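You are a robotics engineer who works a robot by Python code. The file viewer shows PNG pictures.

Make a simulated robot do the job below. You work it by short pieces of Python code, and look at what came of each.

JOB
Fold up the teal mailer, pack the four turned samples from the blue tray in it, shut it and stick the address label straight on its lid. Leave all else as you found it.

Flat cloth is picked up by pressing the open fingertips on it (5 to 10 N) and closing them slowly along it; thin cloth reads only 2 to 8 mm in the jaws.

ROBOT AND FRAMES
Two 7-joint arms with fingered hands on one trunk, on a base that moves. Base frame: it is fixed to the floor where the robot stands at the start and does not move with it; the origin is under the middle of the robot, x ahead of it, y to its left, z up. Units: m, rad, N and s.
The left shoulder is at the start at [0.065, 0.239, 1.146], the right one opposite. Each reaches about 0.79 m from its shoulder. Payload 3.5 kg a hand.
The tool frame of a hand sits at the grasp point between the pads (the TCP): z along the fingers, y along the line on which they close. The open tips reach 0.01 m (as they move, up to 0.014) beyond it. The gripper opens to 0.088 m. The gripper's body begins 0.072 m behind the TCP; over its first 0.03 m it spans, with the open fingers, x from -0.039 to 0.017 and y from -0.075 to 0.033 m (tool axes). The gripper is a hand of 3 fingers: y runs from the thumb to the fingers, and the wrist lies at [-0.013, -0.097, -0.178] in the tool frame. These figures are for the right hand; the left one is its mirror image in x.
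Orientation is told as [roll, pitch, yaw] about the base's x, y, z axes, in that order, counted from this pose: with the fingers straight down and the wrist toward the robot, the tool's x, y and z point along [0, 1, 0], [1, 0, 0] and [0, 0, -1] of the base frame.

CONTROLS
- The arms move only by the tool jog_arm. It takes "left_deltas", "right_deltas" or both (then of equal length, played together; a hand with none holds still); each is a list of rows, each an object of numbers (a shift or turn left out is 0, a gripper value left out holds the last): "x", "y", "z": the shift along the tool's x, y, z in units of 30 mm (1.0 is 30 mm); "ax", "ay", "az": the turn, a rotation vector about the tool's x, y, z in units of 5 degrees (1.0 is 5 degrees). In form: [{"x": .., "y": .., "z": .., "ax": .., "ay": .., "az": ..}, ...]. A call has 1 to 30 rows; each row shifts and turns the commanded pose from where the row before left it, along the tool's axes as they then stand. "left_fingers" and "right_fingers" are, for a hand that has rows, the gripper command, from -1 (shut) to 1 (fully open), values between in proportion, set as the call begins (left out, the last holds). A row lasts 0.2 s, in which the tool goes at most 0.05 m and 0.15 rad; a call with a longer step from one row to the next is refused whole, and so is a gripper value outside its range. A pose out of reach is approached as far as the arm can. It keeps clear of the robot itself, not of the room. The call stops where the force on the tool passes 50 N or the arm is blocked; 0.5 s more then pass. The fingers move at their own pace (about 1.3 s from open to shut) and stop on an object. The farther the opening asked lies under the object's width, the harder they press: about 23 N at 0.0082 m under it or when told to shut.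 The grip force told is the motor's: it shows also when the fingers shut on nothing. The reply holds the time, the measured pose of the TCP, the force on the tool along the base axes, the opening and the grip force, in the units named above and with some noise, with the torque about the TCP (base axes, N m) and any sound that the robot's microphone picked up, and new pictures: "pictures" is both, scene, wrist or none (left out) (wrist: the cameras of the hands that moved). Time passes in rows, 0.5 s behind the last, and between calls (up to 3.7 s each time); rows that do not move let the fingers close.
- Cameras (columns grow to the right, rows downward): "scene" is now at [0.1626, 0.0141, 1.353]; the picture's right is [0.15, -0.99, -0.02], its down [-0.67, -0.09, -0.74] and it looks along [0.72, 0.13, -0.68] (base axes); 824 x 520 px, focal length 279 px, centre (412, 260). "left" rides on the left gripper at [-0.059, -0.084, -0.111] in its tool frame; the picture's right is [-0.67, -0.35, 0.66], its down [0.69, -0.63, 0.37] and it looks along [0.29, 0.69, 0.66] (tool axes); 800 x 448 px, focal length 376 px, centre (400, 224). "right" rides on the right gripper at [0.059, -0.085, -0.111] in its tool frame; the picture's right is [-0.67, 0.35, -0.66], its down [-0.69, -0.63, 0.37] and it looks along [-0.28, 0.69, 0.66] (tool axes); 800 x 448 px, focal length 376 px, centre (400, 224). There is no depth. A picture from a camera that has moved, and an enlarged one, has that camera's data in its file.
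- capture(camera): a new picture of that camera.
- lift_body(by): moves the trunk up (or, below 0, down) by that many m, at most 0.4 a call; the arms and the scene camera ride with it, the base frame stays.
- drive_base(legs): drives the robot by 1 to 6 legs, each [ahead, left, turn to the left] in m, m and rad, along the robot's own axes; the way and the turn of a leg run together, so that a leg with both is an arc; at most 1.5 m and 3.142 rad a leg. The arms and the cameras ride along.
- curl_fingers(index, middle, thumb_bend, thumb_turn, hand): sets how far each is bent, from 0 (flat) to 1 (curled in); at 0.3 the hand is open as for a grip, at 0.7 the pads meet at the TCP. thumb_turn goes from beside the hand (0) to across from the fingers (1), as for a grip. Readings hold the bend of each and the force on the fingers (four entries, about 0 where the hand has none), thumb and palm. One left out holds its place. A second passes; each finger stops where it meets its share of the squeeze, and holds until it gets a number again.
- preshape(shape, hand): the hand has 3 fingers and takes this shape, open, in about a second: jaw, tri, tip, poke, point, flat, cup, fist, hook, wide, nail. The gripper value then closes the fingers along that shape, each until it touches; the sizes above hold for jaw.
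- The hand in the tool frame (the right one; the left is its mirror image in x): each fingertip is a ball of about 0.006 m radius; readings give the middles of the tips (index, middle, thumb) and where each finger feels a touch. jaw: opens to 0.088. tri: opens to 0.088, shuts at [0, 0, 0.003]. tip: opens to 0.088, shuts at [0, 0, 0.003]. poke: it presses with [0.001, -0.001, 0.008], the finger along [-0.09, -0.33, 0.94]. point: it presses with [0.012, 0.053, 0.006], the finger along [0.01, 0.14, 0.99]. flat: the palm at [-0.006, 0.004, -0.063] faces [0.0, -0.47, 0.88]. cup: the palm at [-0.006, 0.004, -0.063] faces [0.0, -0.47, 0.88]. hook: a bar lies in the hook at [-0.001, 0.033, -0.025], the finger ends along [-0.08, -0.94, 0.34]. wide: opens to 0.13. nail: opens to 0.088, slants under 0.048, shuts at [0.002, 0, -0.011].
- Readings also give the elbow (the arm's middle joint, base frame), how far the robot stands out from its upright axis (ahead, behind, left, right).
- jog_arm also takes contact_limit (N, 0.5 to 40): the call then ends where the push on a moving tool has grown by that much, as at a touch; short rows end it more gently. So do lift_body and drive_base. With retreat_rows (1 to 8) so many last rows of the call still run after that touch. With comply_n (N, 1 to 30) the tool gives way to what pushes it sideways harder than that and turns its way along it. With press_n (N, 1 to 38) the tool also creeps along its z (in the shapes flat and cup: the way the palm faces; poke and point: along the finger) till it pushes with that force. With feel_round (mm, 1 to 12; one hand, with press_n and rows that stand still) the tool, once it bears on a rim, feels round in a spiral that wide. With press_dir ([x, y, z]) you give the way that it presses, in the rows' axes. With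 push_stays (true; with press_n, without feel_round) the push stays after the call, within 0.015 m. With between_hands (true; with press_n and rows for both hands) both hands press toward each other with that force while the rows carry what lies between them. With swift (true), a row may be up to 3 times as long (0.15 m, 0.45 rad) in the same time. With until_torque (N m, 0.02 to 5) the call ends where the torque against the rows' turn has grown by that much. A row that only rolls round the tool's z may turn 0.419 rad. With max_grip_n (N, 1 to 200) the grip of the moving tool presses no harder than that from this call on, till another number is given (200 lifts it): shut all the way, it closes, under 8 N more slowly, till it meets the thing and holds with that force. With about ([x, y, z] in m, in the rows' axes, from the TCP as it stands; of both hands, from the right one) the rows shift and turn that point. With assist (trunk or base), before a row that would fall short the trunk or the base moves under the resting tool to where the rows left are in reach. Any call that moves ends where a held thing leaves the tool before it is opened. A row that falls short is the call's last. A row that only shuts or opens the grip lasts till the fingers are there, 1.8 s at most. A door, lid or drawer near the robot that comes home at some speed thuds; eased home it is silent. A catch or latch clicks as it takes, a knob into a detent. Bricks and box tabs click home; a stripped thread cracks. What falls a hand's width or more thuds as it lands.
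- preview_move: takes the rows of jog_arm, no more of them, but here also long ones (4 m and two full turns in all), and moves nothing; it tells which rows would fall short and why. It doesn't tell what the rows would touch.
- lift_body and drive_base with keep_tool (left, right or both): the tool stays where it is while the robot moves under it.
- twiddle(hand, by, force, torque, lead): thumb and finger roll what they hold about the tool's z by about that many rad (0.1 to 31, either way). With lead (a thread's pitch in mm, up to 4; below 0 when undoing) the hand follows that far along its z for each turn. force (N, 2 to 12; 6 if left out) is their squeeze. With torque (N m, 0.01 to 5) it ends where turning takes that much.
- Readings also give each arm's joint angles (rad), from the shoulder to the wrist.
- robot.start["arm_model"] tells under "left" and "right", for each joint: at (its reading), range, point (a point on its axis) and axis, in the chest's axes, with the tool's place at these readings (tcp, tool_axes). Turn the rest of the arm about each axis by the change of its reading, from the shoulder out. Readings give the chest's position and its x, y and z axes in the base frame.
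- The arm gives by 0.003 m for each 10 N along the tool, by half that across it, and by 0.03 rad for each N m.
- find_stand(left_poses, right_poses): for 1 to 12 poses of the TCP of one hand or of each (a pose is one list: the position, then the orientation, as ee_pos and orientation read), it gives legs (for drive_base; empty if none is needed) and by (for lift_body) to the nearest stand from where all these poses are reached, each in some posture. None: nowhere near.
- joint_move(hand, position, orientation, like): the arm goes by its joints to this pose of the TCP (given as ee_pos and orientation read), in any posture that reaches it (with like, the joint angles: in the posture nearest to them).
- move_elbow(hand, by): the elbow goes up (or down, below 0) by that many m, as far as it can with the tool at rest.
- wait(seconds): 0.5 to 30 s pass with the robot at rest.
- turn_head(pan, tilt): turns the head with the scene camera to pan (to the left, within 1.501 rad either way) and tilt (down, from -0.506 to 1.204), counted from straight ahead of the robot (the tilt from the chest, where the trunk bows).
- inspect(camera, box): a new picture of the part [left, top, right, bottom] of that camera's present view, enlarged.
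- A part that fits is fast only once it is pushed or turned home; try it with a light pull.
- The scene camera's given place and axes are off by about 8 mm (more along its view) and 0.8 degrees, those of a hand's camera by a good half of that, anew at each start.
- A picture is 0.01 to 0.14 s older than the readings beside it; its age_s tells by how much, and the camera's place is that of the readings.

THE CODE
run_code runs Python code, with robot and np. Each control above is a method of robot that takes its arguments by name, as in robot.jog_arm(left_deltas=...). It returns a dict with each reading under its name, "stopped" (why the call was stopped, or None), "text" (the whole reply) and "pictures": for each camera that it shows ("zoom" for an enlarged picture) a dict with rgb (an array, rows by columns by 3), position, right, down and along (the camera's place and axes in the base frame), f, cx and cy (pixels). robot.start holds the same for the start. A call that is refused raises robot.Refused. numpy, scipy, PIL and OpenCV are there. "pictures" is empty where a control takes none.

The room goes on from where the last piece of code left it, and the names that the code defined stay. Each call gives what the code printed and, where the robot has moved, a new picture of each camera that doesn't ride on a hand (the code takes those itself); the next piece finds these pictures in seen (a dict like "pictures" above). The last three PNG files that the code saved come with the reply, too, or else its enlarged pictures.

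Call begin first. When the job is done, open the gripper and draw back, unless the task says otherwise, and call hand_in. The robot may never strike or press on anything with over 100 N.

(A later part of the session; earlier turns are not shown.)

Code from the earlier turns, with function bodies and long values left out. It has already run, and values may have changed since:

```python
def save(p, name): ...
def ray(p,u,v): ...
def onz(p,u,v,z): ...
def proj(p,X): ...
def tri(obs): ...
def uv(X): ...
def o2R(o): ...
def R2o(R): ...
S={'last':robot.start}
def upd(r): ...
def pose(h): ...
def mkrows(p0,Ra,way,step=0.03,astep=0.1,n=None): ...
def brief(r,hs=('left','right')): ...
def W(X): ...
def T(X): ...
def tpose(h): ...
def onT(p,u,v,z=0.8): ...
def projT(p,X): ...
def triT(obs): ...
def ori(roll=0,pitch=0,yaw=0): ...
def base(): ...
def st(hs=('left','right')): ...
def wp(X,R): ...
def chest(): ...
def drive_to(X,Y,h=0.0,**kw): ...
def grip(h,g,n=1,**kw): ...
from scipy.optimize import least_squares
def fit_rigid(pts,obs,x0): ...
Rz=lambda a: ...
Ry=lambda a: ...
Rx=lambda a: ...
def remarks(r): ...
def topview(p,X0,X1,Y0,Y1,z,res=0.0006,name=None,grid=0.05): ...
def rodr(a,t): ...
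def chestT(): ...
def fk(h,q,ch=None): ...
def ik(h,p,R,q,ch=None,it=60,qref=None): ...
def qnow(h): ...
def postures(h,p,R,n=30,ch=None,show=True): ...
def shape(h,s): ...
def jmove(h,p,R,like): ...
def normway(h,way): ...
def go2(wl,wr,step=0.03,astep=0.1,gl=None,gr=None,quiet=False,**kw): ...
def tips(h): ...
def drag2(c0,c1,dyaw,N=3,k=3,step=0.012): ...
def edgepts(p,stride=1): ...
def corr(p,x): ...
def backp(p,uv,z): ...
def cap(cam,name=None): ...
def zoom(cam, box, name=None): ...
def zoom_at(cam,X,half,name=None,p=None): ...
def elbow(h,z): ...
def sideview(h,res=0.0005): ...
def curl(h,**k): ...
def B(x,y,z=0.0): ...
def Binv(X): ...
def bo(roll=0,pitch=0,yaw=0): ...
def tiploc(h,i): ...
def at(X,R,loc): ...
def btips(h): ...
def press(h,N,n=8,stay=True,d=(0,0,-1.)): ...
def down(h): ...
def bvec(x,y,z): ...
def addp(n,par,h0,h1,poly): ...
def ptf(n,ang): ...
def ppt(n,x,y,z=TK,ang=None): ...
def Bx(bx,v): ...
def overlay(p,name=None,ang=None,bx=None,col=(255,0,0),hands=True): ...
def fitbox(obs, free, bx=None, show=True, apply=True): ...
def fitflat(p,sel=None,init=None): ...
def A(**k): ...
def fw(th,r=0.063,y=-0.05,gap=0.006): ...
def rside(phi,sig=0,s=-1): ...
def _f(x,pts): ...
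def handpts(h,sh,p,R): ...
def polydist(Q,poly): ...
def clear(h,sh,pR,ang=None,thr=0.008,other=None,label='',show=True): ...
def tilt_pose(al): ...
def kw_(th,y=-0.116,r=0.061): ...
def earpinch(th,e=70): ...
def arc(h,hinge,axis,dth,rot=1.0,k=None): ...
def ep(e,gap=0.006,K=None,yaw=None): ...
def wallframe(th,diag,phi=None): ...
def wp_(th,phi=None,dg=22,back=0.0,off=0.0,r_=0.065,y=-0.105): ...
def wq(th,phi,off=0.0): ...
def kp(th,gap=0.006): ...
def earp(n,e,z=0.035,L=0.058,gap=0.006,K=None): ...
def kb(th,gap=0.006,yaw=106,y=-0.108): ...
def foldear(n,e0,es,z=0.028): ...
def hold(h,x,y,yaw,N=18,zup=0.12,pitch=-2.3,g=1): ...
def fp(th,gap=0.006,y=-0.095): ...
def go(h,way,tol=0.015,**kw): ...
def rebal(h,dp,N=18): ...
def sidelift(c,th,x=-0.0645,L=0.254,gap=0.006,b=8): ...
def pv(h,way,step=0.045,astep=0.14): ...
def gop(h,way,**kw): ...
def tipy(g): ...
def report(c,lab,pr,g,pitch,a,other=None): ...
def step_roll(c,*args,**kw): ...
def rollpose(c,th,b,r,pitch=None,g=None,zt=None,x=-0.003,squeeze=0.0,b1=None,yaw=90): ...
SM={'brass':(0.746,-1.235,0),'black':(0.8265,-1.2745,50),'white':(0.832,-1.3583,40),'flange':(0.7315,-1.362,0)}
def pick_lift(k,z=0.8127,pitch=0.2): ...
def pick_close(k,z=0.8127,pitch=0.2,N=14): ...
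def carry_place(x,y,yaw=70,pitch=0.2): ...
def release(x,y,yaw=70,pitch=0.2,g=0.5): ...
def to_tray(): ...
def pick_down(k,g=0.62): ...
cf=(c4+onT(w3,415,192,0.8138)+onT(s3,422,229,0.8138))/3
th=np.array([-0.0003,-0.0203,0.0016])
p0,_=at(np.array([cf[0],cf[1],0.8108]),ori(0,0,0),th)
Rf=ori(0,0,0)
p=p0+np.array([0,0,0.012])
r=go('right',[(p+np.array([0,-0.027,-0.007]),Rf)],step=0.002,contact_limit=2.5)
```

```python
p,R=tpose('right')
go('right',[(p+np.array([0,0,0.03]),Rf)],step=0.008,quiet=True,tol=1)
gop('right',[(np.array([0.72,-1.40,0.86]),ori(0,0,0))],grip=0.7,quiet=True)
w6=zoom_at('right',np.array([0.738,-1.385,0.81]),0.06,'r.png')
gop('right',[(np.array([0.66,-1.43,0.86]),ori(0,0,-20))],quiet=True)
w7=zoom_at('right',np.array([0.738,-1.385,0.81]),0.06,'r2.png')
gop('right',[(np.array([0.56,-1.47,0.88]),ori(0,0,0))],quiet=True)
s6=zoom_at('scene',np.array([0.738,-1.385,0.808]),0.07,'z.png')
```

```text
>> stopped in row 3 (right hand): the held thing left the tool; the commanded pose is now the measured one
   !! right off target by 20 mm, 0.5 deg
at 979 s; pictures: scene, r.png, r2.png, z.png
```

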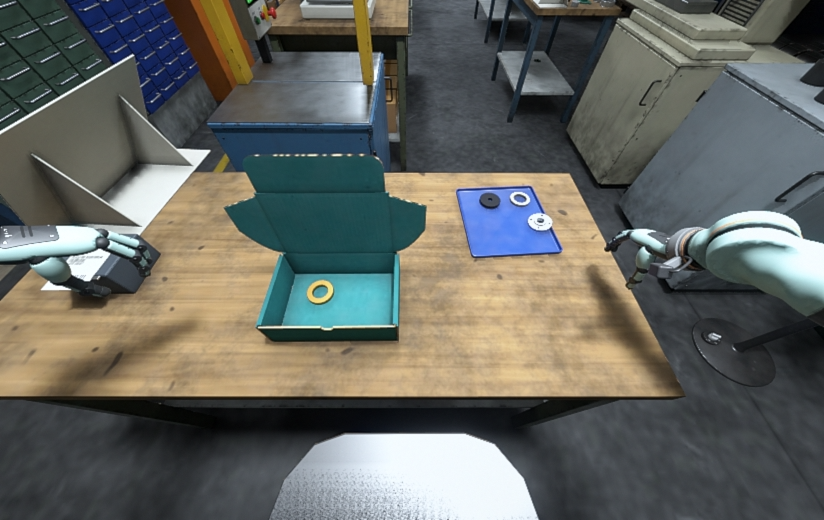

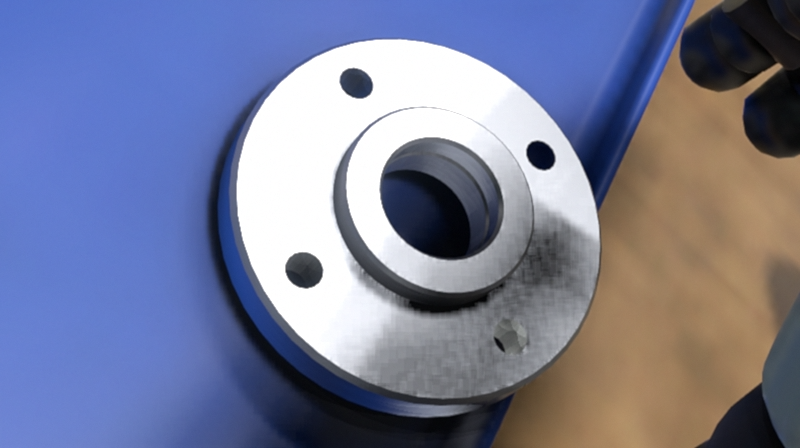

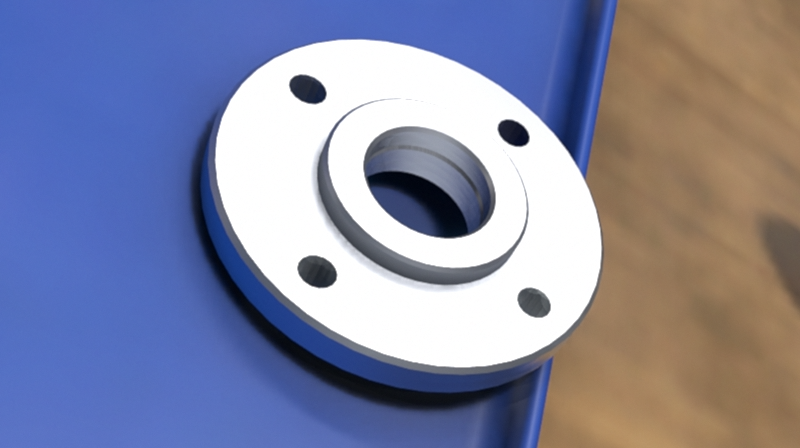

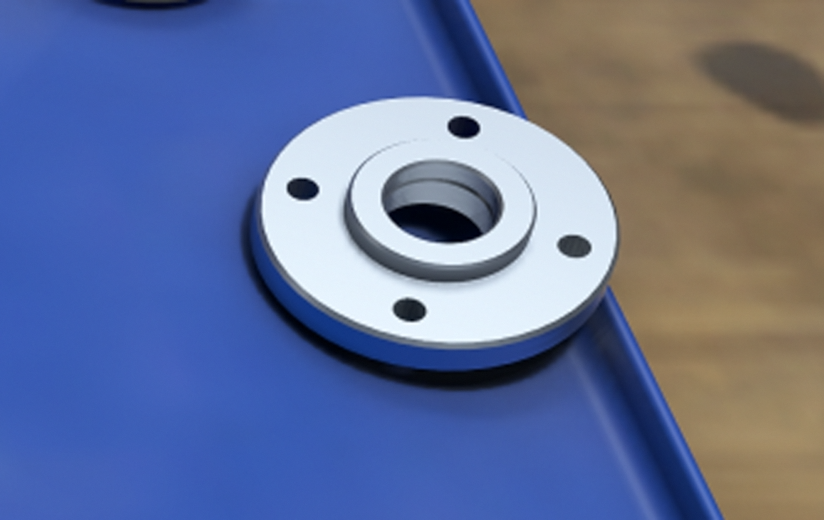

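```python
H={'w6':(w6,[(356,83),(541,155),(511,336),(304,270)]),'w7':(w7,[(308,89),(513,133),(534,302),(317,271)]),'s6':(s6,[(303,188),(463,127),(574,246),(409,309)])}
def fl_pts(v):
    R=Rx(v[3])@Ry(v[4])@Rz(v[5]); rr=v[6]
    return [v[:3]+R@np.array(q) for q in [(0,rr,0),(rr,0,0),(0,-rr,0),(-rr,0,0)]]
def res(v,keys):
    o=[]
    for k in keys:
        p,uvs=H[k]
        for X,u in zip(fl_pts(v),uvs): o+=list(np.array(projT(p,X))[:2]-np.array(u))
    o.append((v[6]-0.0222)*2e4)
    return o
print(Rx(10))
for keys in (['w6','w7','s6'],['w6','w7']):
    s=least_squares(res,[0.738,-1.385,0.815,-10,0,-15,0.0222],args=(keys,),x_scale=[.001,.001,.001,1,1,1,.001])
    print(keys,s.x.round(4),np.abs(s.fun).max())
```

```text
[[ 1.      0.      0.    ]
 [ 0.      0.9848 -0.1736]
 [ 0.      0.1736  0.9848]]
['w6', 'w7', 's6'] [  0.7376  -1.3851   0.8186  -8.877    0.0237 -26.0251   0.0221] 4.59092670973132
['w6', 'w7'] [  0.7396  -1.3856   0.816   -9.2582  -0.5034 -26.0718   0.0222] 3.039318000284652
at 979 s; pictures: none, as the robot has not moved
```

```python
Rf=ori(-9,0.2,0); cF=np.array([0.7398,-1.3858,0.8120]); m=np.array([0,0,0.0025])
pF,_=at(cF,Rf,m)
gop('right',[(pF+np.array([-0.03,0,0.05]),Rf),(pF+np.array([0,0,0.04]),Rf),(pF+np.array([0,0,0.015]),Rf)],grip=0.68,quiet=True)
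r=go('right',[(pF-np.array([0,0,0.001]),Rf)],step=0.003,contact_limit=2.5)
print(tips('right'))
r=robot.jog_arm(right_deltas=[{}]*6,right_fingers=-1,max_grip_n=14); upd(r); st(['right']); print(tips('right'), S['last'].get('right_touch'))
r=go('right',[(pF+np.array([0,0,0.014]),Rf)],step=0.003,tol=1)
r=robot.wait(seconds=2); upd(r); st(['right']); print(S['last'].get('right_touch'), S['last']['right_mean force'])
z=zoom('right',[260,170,500,440],'z2.png')
```

```text
t=983.1 stopped=None
 right: p=[ 0.7393 -1.3856  0.8152] o=[-8.8  0.3  0.1] F=[ 0.5 -1.3 -0.8] open=0.0738 g=0.1 ff=[0.0, 0.1, 0.0, 0.1, 0.1, 0.1]
[[ 0.7825 -1.3811  0.8111]
 [ 0.782  -1.3945  0.8136]
 [ 0.6959 -1.3854  0.8129]]
t=985.0 stopped=None
 right: p=[ 0.7392 -1.3856  0.8152] o=[-8.8  0.3  0.1] F=[-0.5 -0.1  0.5] open=0.0505 g=13.7 ff=[8.7, 4.8, 0.0, 0.0, 13.8, 0.0]
[[ 0.771  -1.381   0.8111]
 [ 0.7711 -1.3963  0.8133]
 [ 0.7071 -1.3863  0.8128]] [[0.0052, 0.0287, 0.0033], [-0.0084, 0.0275, 0.003], [0.0002, -0.0272, 0.0017]]
t=986.3 stopped=None
 right: p=[ 0.7399 -1.3842  0.8283] o=[-9.5 -0.2 -0.1] F=[ 0.3 -0.1 -2.4] open=0.05 g=14.5 ff=[9.2, 4.9, 0.0, 0.0, 14.2, 0.0]
t=988.3 stopped=None
 right: p=[ 0.7399 -1.3844  0.8283] o=[-9.5 -0.2 -0.1] F=[-0.8  0.7 -0.7] open=0.0505 g=13.9 ff=[9.1, 5.7, 0.0, 0.0, 14.5, 0.0]
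[[0.0042, 0.0294, 0.0025], [-0.0069, 0.0283, 0.0032], [0.0, -0.0278, 0.0025]] [-0.02, -0.05, -1.29]
at 988 s; pictures: scene, z2.png
```

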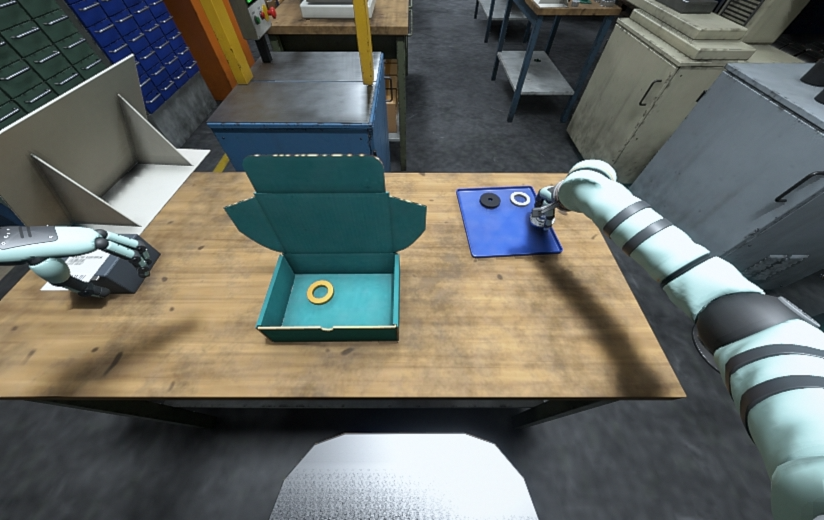

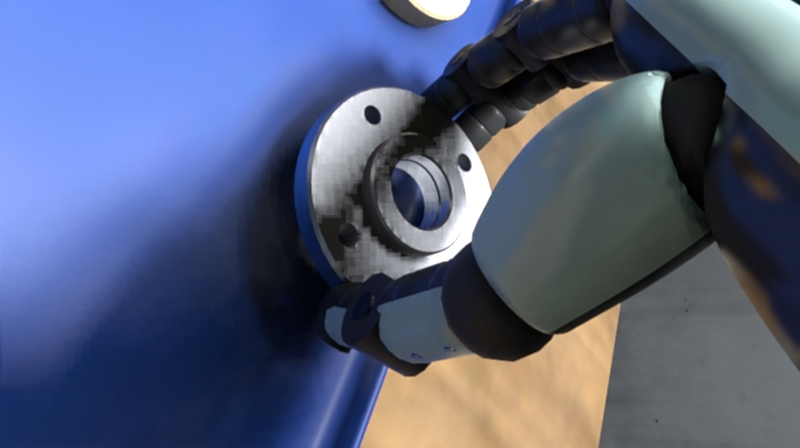

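```python
r=go('right',[(np.array([0.735,-1.36,0.83]),ori(0,0.2,0))],step=0.01,astep=0.04,quiet=True)
r=robot.wait(seconds=4); upd(r); st(['right']); print(S['last'].get('right_touch'), S['last']['right_mean force'])
z=zoom('right',[260,170,500,440],'z2.png')
assert S['last']['right_opening']>0.048
```

```text
t=993.8 stopped=None
 right: p=[ 0.7354 -1.3613  0.8291] o=[-0.1  0.3  0.1] F=[ 0.8 -0.2 -0.8] open=0.05 g=13.8 ff=[9.0, 5.4, 0.1, 0.0, 14.4, 0.0]
[[0.0041, 0.0293, 0.0024], [-0.0084, 0.0275, 0.0028], [-0.0006, -0.0278, 0.0018]] [0.05, -0.03, -1.45]
at 994 s; pictures: scene, z2.png
```

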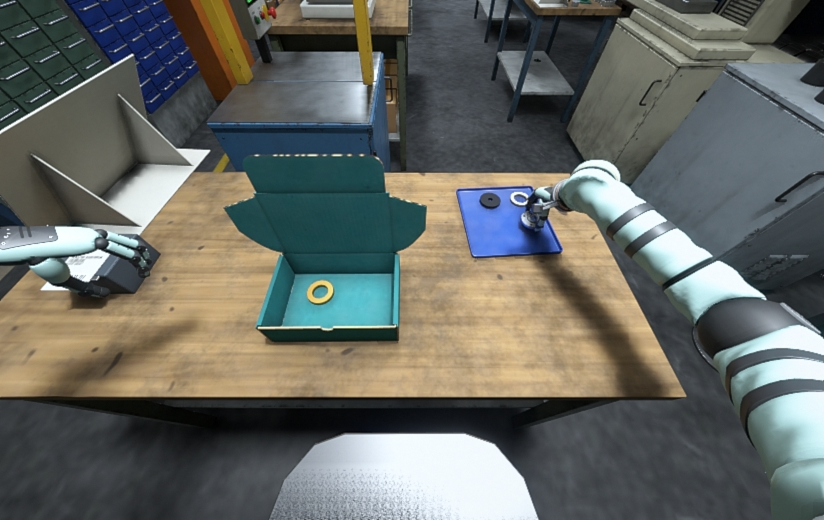

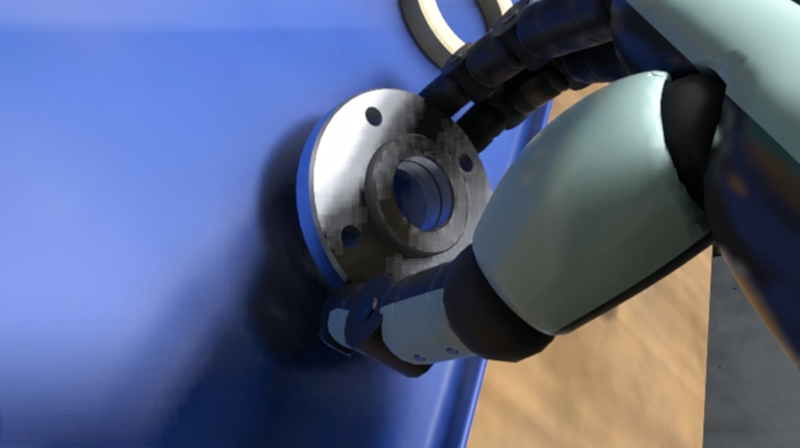

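```python
r=carry_place(0.028,-0.047)
z=zoom('right',[260,170,500,440],'z2.png')
release(0.028,-0.047,g=0.5)
z=zoom_at('scene',B(0,0,0.03),0.16,'z.png')
```

```text
right 
 right 
 right 
 right 
 right 
   >> stopped in row 11 (right hand): the force on the tool changed by as much as was asked; the commanded pose now lies on the row's line, as far along as the tool got
t=1002.9 stopped=stopped in row 11 (right hand): the force on the tool changed by as much as was asked; the commanded pose now lies on the row's line, as far along as the tool got
 right: p=[ 0.5422 -0.9571  0.8133] o=[ 0.  -0.1 70.5] F=[ 0.1 -0.1  0.6] open=0.0494 g=13.6 ff=[9.1, 5.8, 0.1, 0.0, 13.7, 0.1]
t=1004.8 stopped=None
 right: p=[ 0.5422 -0.9566  0.8132] o=[-0.2  0.4 70.5] F=[0.1 0.1 2.7] open=0.0674 g=0.1 ff=[0.0, 1.3, 0.0, 0.1, 0.0, 0.0]
at 1007 s; pictures: scene, z2.png, z.png
```

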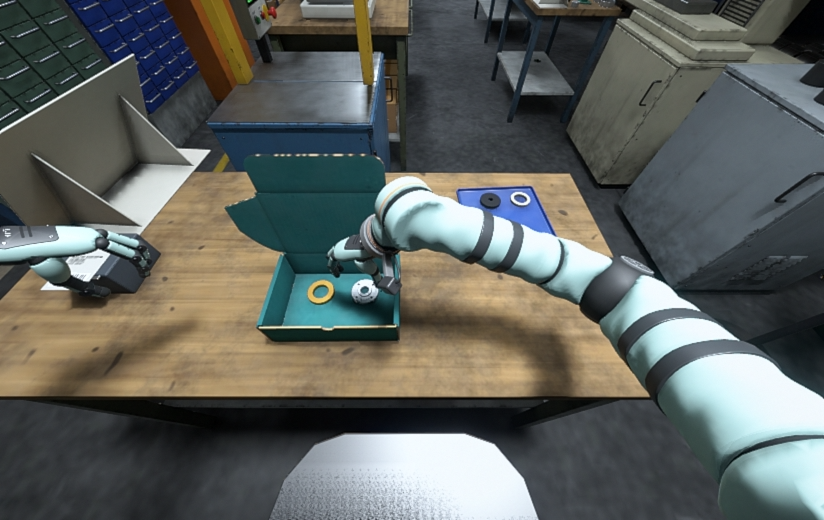

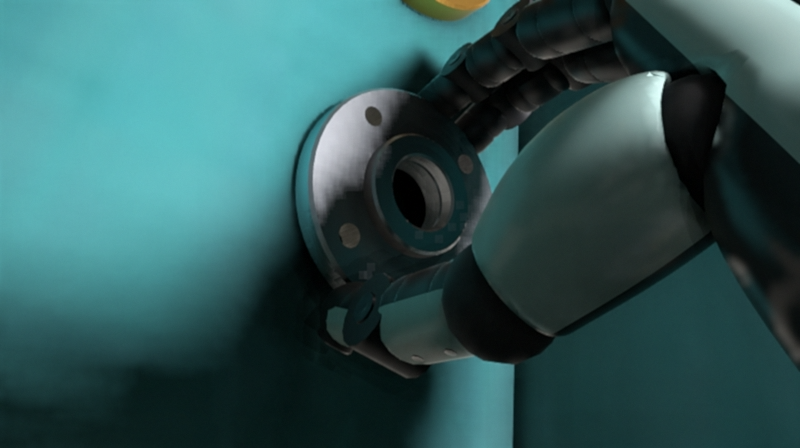

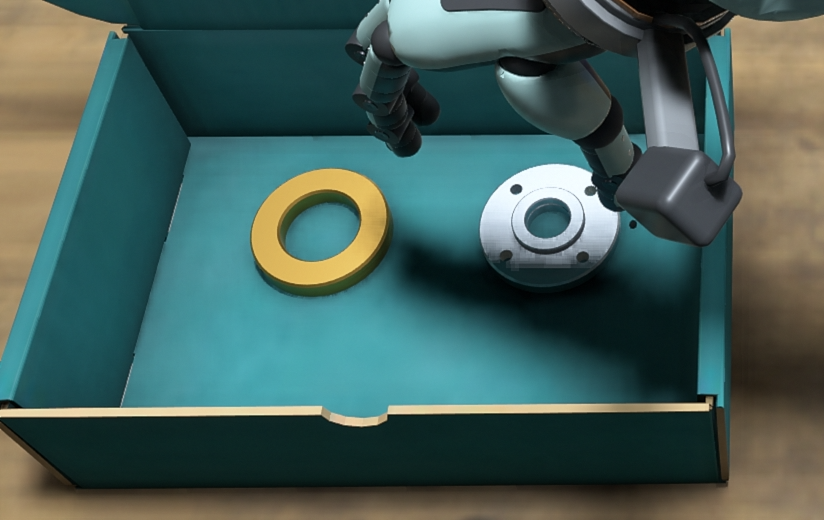

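```python
gop('right',[(B(-0.02,-0.13,0.11),bo(0,0,70)),(np.array([0.53,-1.21,0.93]),ori(0,0,40)),(np.array([0.62,-1.28,0.95]),ori(0,0,30))],quiet=True)
gop('left',[(np.array([0.47,-0.64,1.05]),ori(0,0,-45))],quiet=True)
print(base())
r=robot.drive_base(legs=[[0,-0.045,0.14]]); upd(r); print(r['stopped']); chest()
r=robot.lift_body(by=-0.05); upd(r); st(); chest()
for k in ('black','white'):
    print(pv('right',[(np.array([*SM[k][:2],0.87]),ori(0,0,SM[k][2])),(np.array([*SM[k][:2],0.806]),ori(0,0,SM[k][2]))]))
```

```text
[ 0.0908 -1.0454  0.003 ]
None
chest [ 0.1073 -1.0911  1.1507] bow 8.0 travel [-0.227, 0.228] base [ 0.096 -1.09   0.143] out [0.59, 0.258, 0.602, 0.552] elbows [ 0.0717 -0.5489  1.1308] [ 0.3929 -1.5328  1.0683]
t=1013.6 stopped=None
 left: p=[ 0.4107 -0.6372  1.0039] o=[ -0.1   0.2 -37.1] F=[-0.5 -0.2  0.6] open=0.0325 g=0.0 ff=[0.1, 0.0, 0.0, 0.1, 0.0, 0.0]
 right: p=[ 0.6492 -1.2498  0.9001] o=[-0.3 -0.2 38. ] F=[-0.5  0.5  0.2] open=0.0662 g=0.0 ff=[0.0, 0.0, 0.1, 0.0, 0.0, 0.1]
chest [ 0.1254 -1.0879  1.0992] bow 11.6 travel [-0.177, 0.278] base [ 0.0961 -1.0899  0.143 ] out [0.589, 0.258, 0.602, 0.563] elbows [ 0.073  -0.5471  1.0787] [ 0.4033 -1.5469  1.0526]
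True
True
at 1014 s; pictures: scene
```

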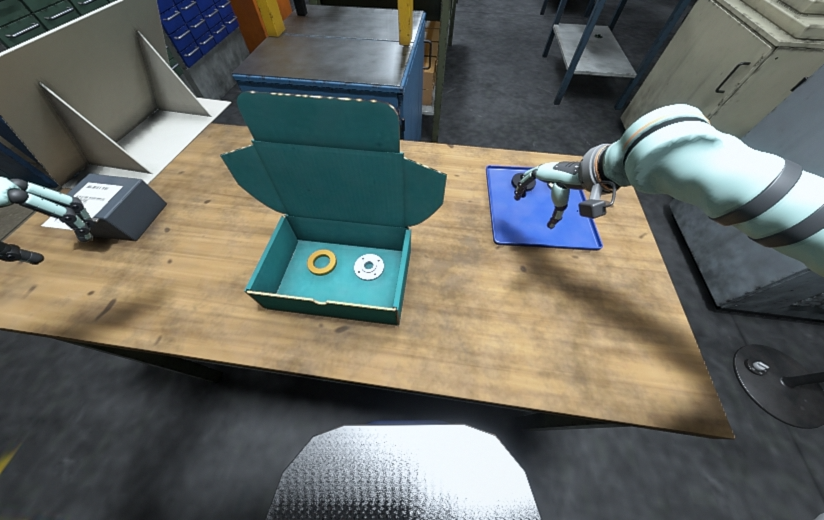

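```python
r=pick_down('black',g=0.58)
print(S['last'].get('right_touch'))
z=zoom('right',[260,170,500,440],'z1.png')
def close_press(N=12,pn=3):
    r=robot.jog_arm(right_deltas=[{}]*6,right_fingers=-1,max_grip_n=N,press_n=pn); upd(r); st(['right']); print(tips('right'), S['last'].get('right_touch'))
def test_lift(dz=0.012):
    r=robot.jog_arm(right_deltas=[{'z':-0.1}]*int(dz/0.003)); upd(r); print(r['stopped'])
    r=robot.wait(seconds=2.5); upd(r); st(['right']); print(S['last'].get('right_touch'), S['last']['right_mean force'])
    z=zoom('right',[260,170,500,440],'z2.png')
close_press(); test_lift(0.015)
```

```text
>> stopped in row 7 (right hand): the force on the tool changed by as much as was asked; the commanded pose now lies on the row's line, as far along as the tool got
   !! right off target by 6 mm, 0.2 deg
t=1018.3 stopped=stopped in row 7 (right hand): the force on the tool changed by as much as was asked; the commanded pose now lies on the row's line, as far along as the tool got
 right: p=[ 0.8261 -1.2732  0.8141] o=[ 0.2  0.1 50.1] F=[ 0.5 -0.4  0. ] open=0.0696 g=0.0 ff=[0.1, 0.2, 0.0, 0.0, 0.1, 0.0]
[[ 0.8487 -1.238   0.8114]
 [ 0.8595 -1.2474  0.8104]
 [ 0.7986 -1.3053  0.8127]]
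None
t=1020.8 stopped=None
 right: p=[ 0.8267 -1.2725  0.8128] o=[ 0.2 -0.1 50.2] F=[-0.7  1.4  3. ] open=0.0463 g=11.9 ff=[11.5, 4.5, 0.0, 0.0, 12.3, 0.0]
[[ 0.8419 -1.2465  0.8095]
 [ 0.8519 -1.2578  0.8098]
 [ 0.8065 -1.2965  0.8107]] [[0.006, 0.0296, 0.004], [-0.0078, 0.0247, 0.0026], [-0.0001, -0.029, -0.0003]]
None
t=1024.8 stopped=None
 right: p=[ 0.826 -1.273  0.826] o=[ 0.2  0.1 50.1] F=[-0.5  0.1 -1.1] open=0.0461 g=11.9 ff=[8.7, 4.9, 0.0, 0.0, 12.2, 0.1]
[[0.0043, 0.0278, 0.0008], [-0.0078, 0.0255, 0.002], [-0.0002, -0.0285, 0.0002]] [0.0, 0.2, -1.87]
at 1025 s; pictures: scene, z1.png, z2.png
```

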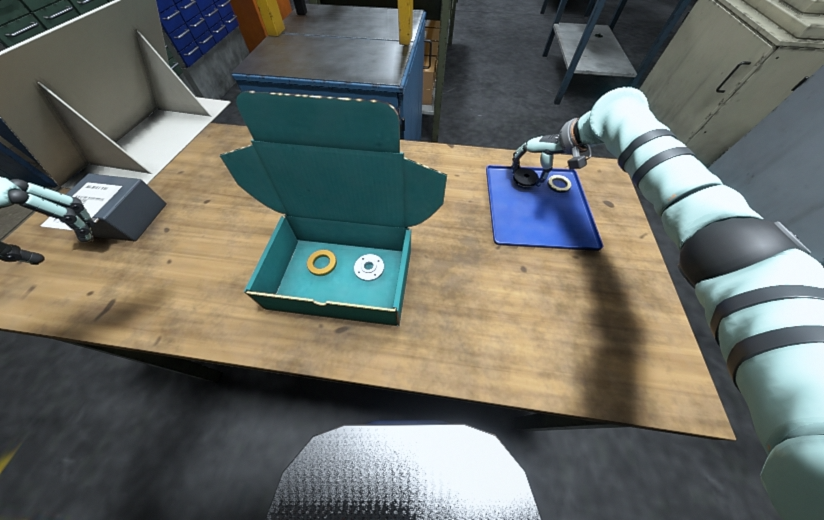

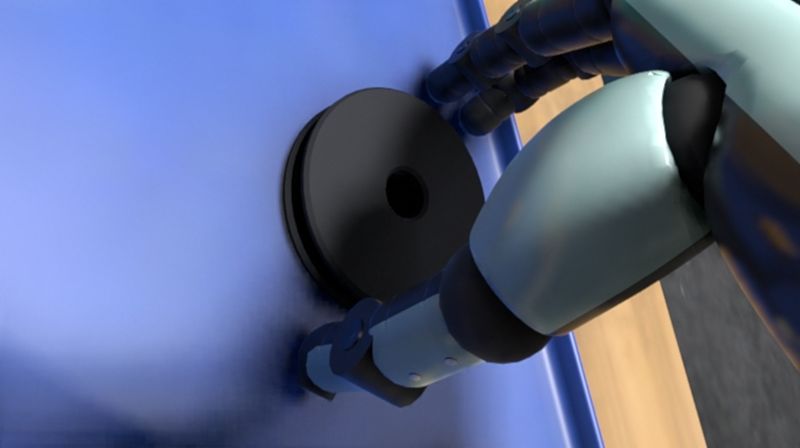

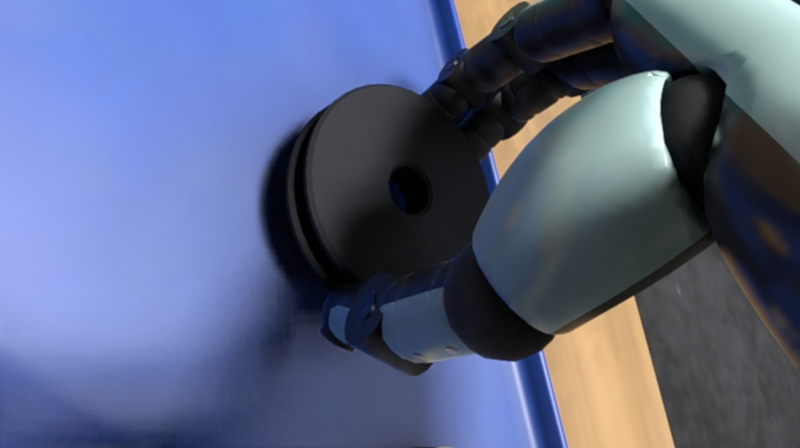

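```python
p,R=tpose('right')
go('right',[(p+np.array([0,0,0.03]),R)],step=0.012,quiet=True)
r=carry_place(-0.033,0.044)
z=zoom('right',[200,120,540,440],'z2.png')
release(-0.033,0.044,g=0.5)
z=zoom_at('scene',B(0,0,0.03),0.16,'z.png')
```

```text
right 
 right 
 right 
 right 
 right 
   >> stopped in row 10 (right hand): the force on the tool changed by as much as was asked; the commanded pose now lies on the row's line, as far along as the tool got
t=1036.0 stopped=stopped in row 10 (right hand): the force on the tool changed by as much as was asked; the commanded pose now lies on the row's line, as far along as the tool got
 right: p=[ 0.4826 -0.8647  0.8142] o=[-0.2  0.4 70.5] F=[ 0.4 -0.6  0.3] open=0.045 g=12.4 ff=[9.3, 6.2, 0.0, 0.0, 12.9, 0.0]
t=1037.5 stopped=None
 right: p=[ 0.4825 -0.8646  0.8145] o=[-0.2  0.4 70.5] F=[-0.5 -0.6  0.6] open=0.067 g=0.1 ff=[0.0, 0.0, 0.0, 0.1, 0.0, 0.1]
at 1039 s; pictures: scene, z2.png, z.png
```

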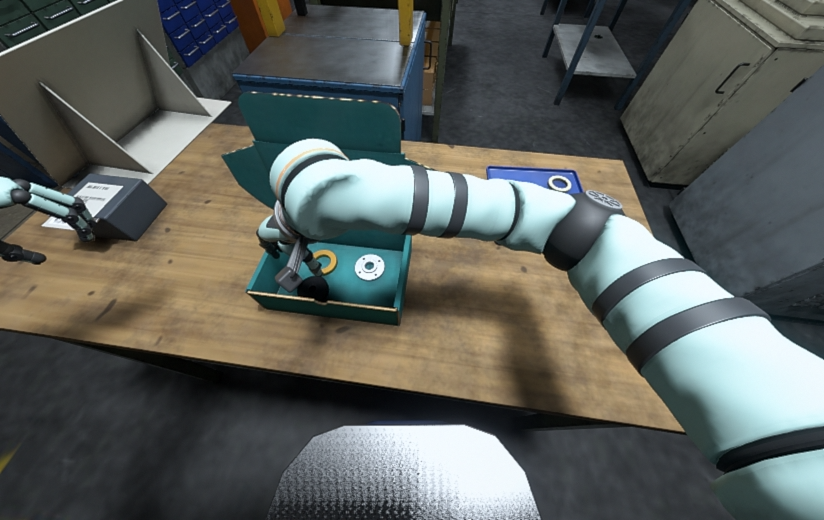

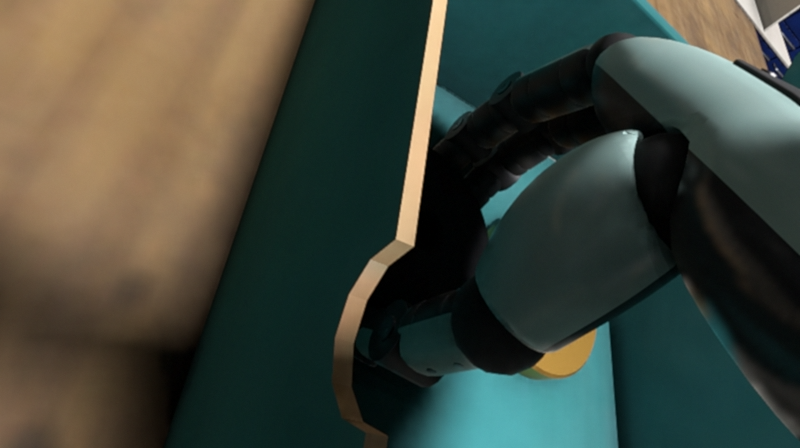

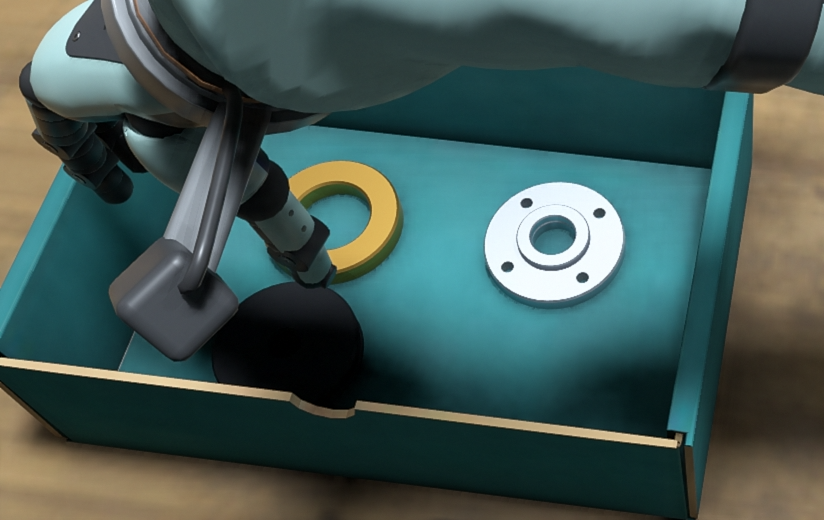

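```python
to_tray()
r=pick_down('white',g=0.52)
z=zoom('right',[260,170,500,440],'z1.png')
close_press(); test_lift(0.015)
```

```text
!! right off target by 6 mm, 0.5 deg
   >> stopped in row 9 (right hand): the force on the tool changed by as much as was asked; the commanded pose now lies on the row's line, as far along as the tool got
   !! right off target by 7 mm, 0.2 deg
t=1048.0 stopped=stopped in row 9 (right hand): the force on the tool changed by as much as was asked; the commanded pose now lies on the row's line, as far along as the tool got
 right: p=[ 0.8333 -1.356   0.8142] o=[-0.1  0.1 39.9] F=[1.  0.3 1.1] open=0.067 g=0.2 ff=[0.0, 0.6, 0.1, 0.0, 0.1, 0.0]
[[ 0.8599 -1.3273  0.8097]
 [ 0.8703 -1.3388  0.8111]
 [ 0.8018 -1.3813  0.8107]]
t=1050.8 stopped=None
 right: p=[ 0.8314 -1.3558  0.8139] o=[-0.1  0.1 39.9] F=[-0.1 -0.2  3.1] open=0.0444 g=12.2 ff=[9.1, 4.7, 0.0, 0.1, 11.3, 0.0]
[[ 0.8513 -1.3327  0.8108]
 [ 0.8592 -1.3456  0.8116]
 [ 0.8095 -1.3749  0.8109]] [[0.0057, 0.0281, 0.005], [-0.0087, 0.0241, 0.0041], [0.0009, -0.0246, 0.0031]]
None
t=1054.5 stopped=None
 right: p=[ 0.8316 -1.3559  0.8276] o=[-0.1  0.2 39.9] F=[ 0.4 -0.1 -0.6] open=0.0441 g=11.9 ff=[7.6, 3.9, 0.0, 0.0, 11.5, 0.1]
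[[0.0052, 0.0274, 0.0028], [-0.0069, 0.0242, 0.0033], [0.0007, -0.0253, 0.0023]] [-0.12, -0.04, -0.06]
at 1055 s; pictures: scene, z1.png, z2.png
```

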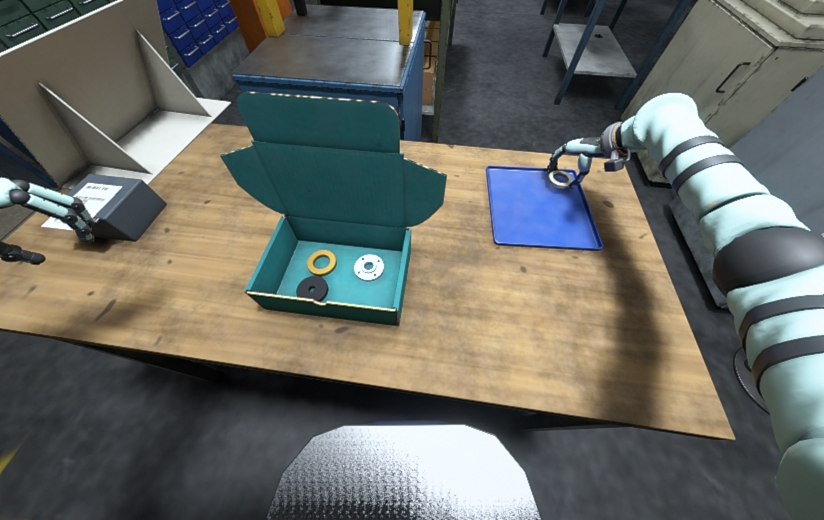

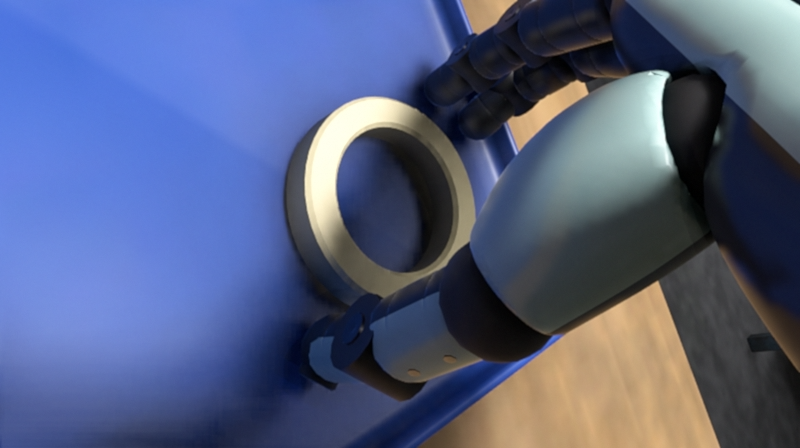

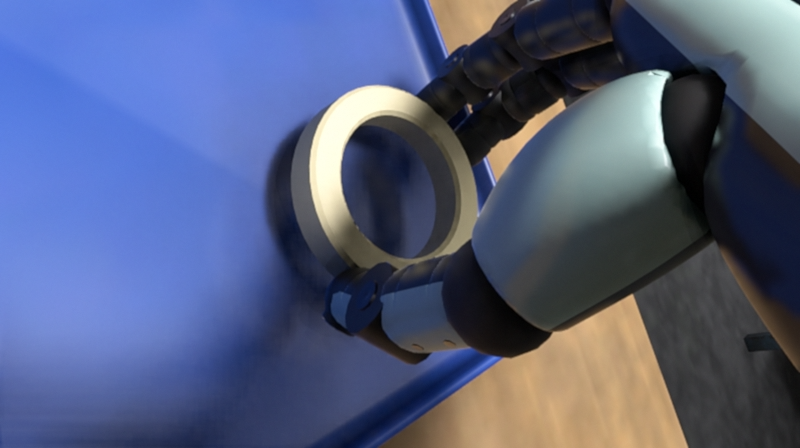

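```python
p,R=tpose('right')
go('right',[(p+np.array([0,0,0.03]),R)],step=0.012,quiet=True)
r=carry_place(-0.031,-0.044)
release(-0.031,-0.044,g=0.42)
w8=cap('right','r.png')
gop('right',[(B(-0.02,-0.13,0.12),bo(0,0,70)),(np.array([0.50,-1.21,0.98]),ori(0,0,40))],quiet=True)
z=zoom_at('scene',B(0,0,0.03),0.16,'z.png')
topview(z,0.40,0.63,-1.06,-0.76,0.813,0.0004,'t.png')
```

```text
right 
 right 
 right 
 right 
 right 
   >> stopped in row 9 (right hand): the force on the tool changed by as much as was asked; the commanded pose now lies on the row's line, as far along as the tool got
t=1064.7 stopped=stopped in row 9 (right hand): the force on the tool changed by as much as was asked; the commanded pose now lies on the row's line, as far along as the tool got
 right: p=[ 0.484  -0.9542  0.8122] o=[ 0.1  0.3 70.7] F=[-0.8 -0.5 -0.8] open=0.0437 g=12.2 ff=[7.7, 3.9, 0.1, 0.1, 11.4, 0.1]
t=1066.3 stopped=None
 right: p=[ 0.4838 -0.9543  0.8124] o=[-0.1  0.3 70.7] F=[-0.2  0.1  0.1] open=0.0628 g=0.0 ff=[0.1, 0.3, 0.1, 0.0, 0.0, 0.1]
   >> right hand out of reach, approached as far as the arm can: row 9 (row 9: joint 4, 6 at its end (1 is at the shoulder); short by 0.01 m and 0.035 rad)
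   !! right off target by 11 mm, 1.9 deg
at 1071 s; pictures: scene, r.png, z.png, t.png
```

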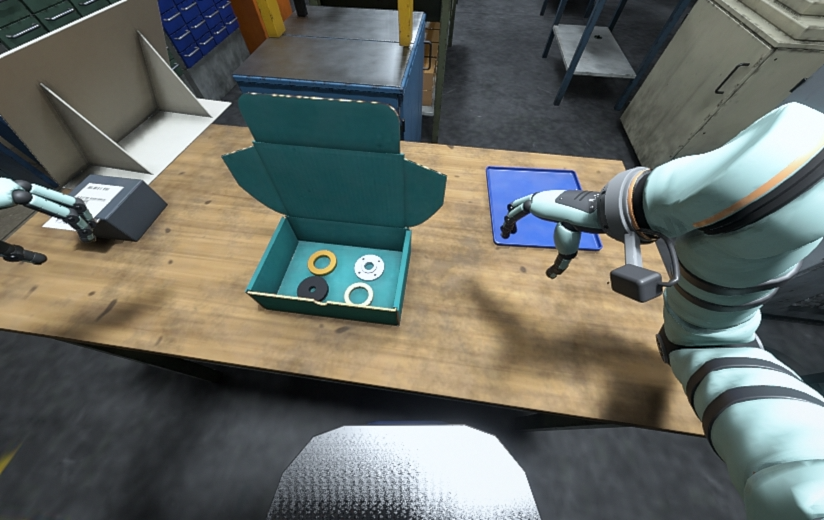

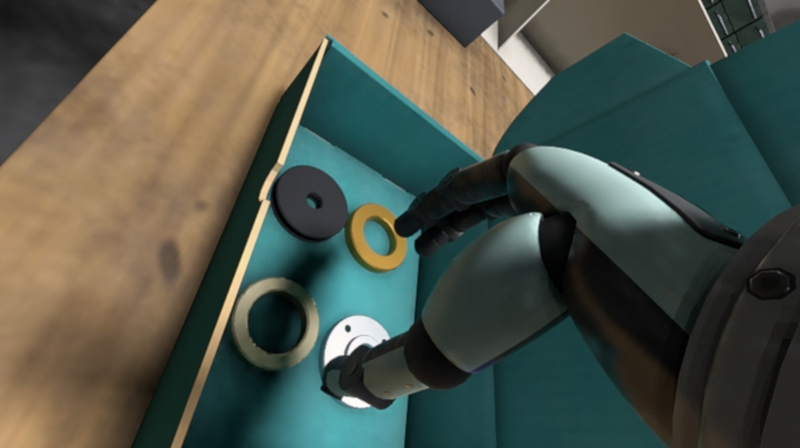

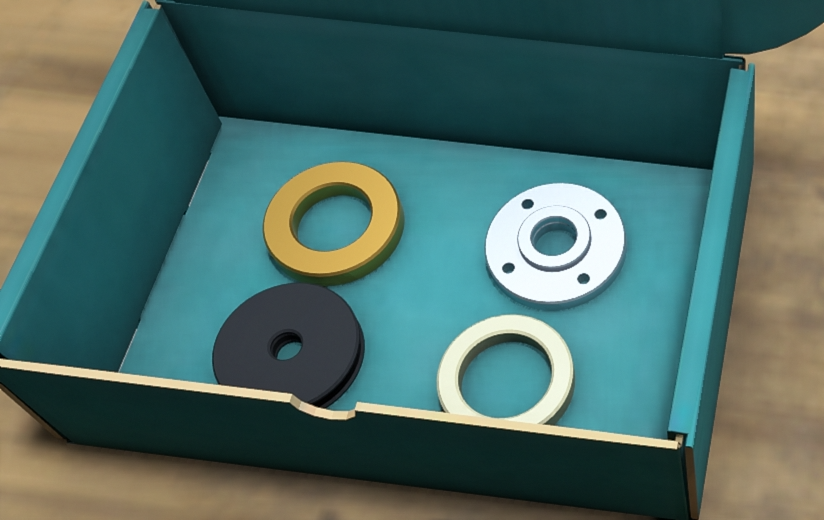

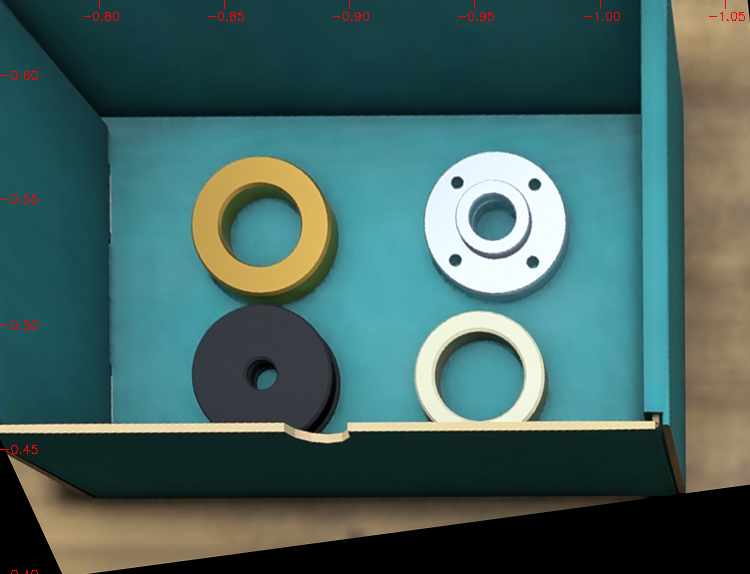

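```python
gop('right',[(np.array([0.60,-1.30,0.95]),ori(0,0,30))],quiet=True)
r=robot.lift_body(by=0.10); upd(r); st()
r=drive_to(0.04,-0.91,0.0); chest(); st()
r=robot.turn_head(pan=0.0,tilt=0.85); upd(r)
pb=zoom_at('scene',B(0.02,0,0.16),0.26,'z.png')
overlay(pb,'o.png',hands=False)
print([ (g,tipy(g)) for g in (-0.5,0,0.5,1)])
hp=handpts('right',0.0); print(type(hp)); print(hp if len(str(hp))<3000 else str(hp)[:3000])
```

```text
t=1074.4 stopped=None
 left: p=[ 0.4127 -0.6361  1.1022] o=[ -0.2   0.2 -37.1] F=[-0.1  0.4  0.6] open=0.0325 g=0.1 ff=[0.0, 0.0, 0.0, 0.0, 0.1, 0.1]
 right: p=[ 0.6011 -1.3006  1.0499] o=[-0.4  0.1 30. ] F=[-0.1  0.  -0.2] open=0.0629 g=0.0 ff=[0.1, 0.0, 0.1, 0.1, 0.0, 0.1]
drive None [ 0.04  -0.915 -0.004]
chest [ 0.0342 -0.9122  1.2031] bow 4.8 travel [-0.279, 0.175] base [ 0.04  -0.915 -0.004] out [0.535, 0.26, 0.602, 0.581] elbows [ 0.0893 -0.3698  1.2083] [ 0.2144 -1.4247  1.1632]
t=1076.5 stopped=None
 left: p=[ 0.4177 -0.5083  1.1016] o=[ -0.2   0.3 -45.3] F=[1.  0.3 0.7] open=0.0325 g=0.0 ff=[0.0, 0.0, 0.0, 0.0, 0.1, 0.0]
 right: p=[ 0.5086 -1.1909  1.0509] o=[-0.4  0.1 21.6] F=[0.  0.3 0.1] open=0.0629 g=0.0 ff=[0.0, 0.0, 0.0, 0.0, 0.1, 0.0]
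[(-0.5, 0.017), (0, 0.027999999999999997), (0.5, 0.039), (1, 0.049999999999999996)]
Traceback (most recent call last):
  File "code152", line 8, in <module>
    hp=handpts('right',0.0); print(type(hp)); print(hp if len(str(hp))<3000 else str(hp)[:3000])
TypeError: handpts() missing 2 required positional arguments: 'p' and 'R'
at 1078 s; pictures: scene, z.png, o.png
```

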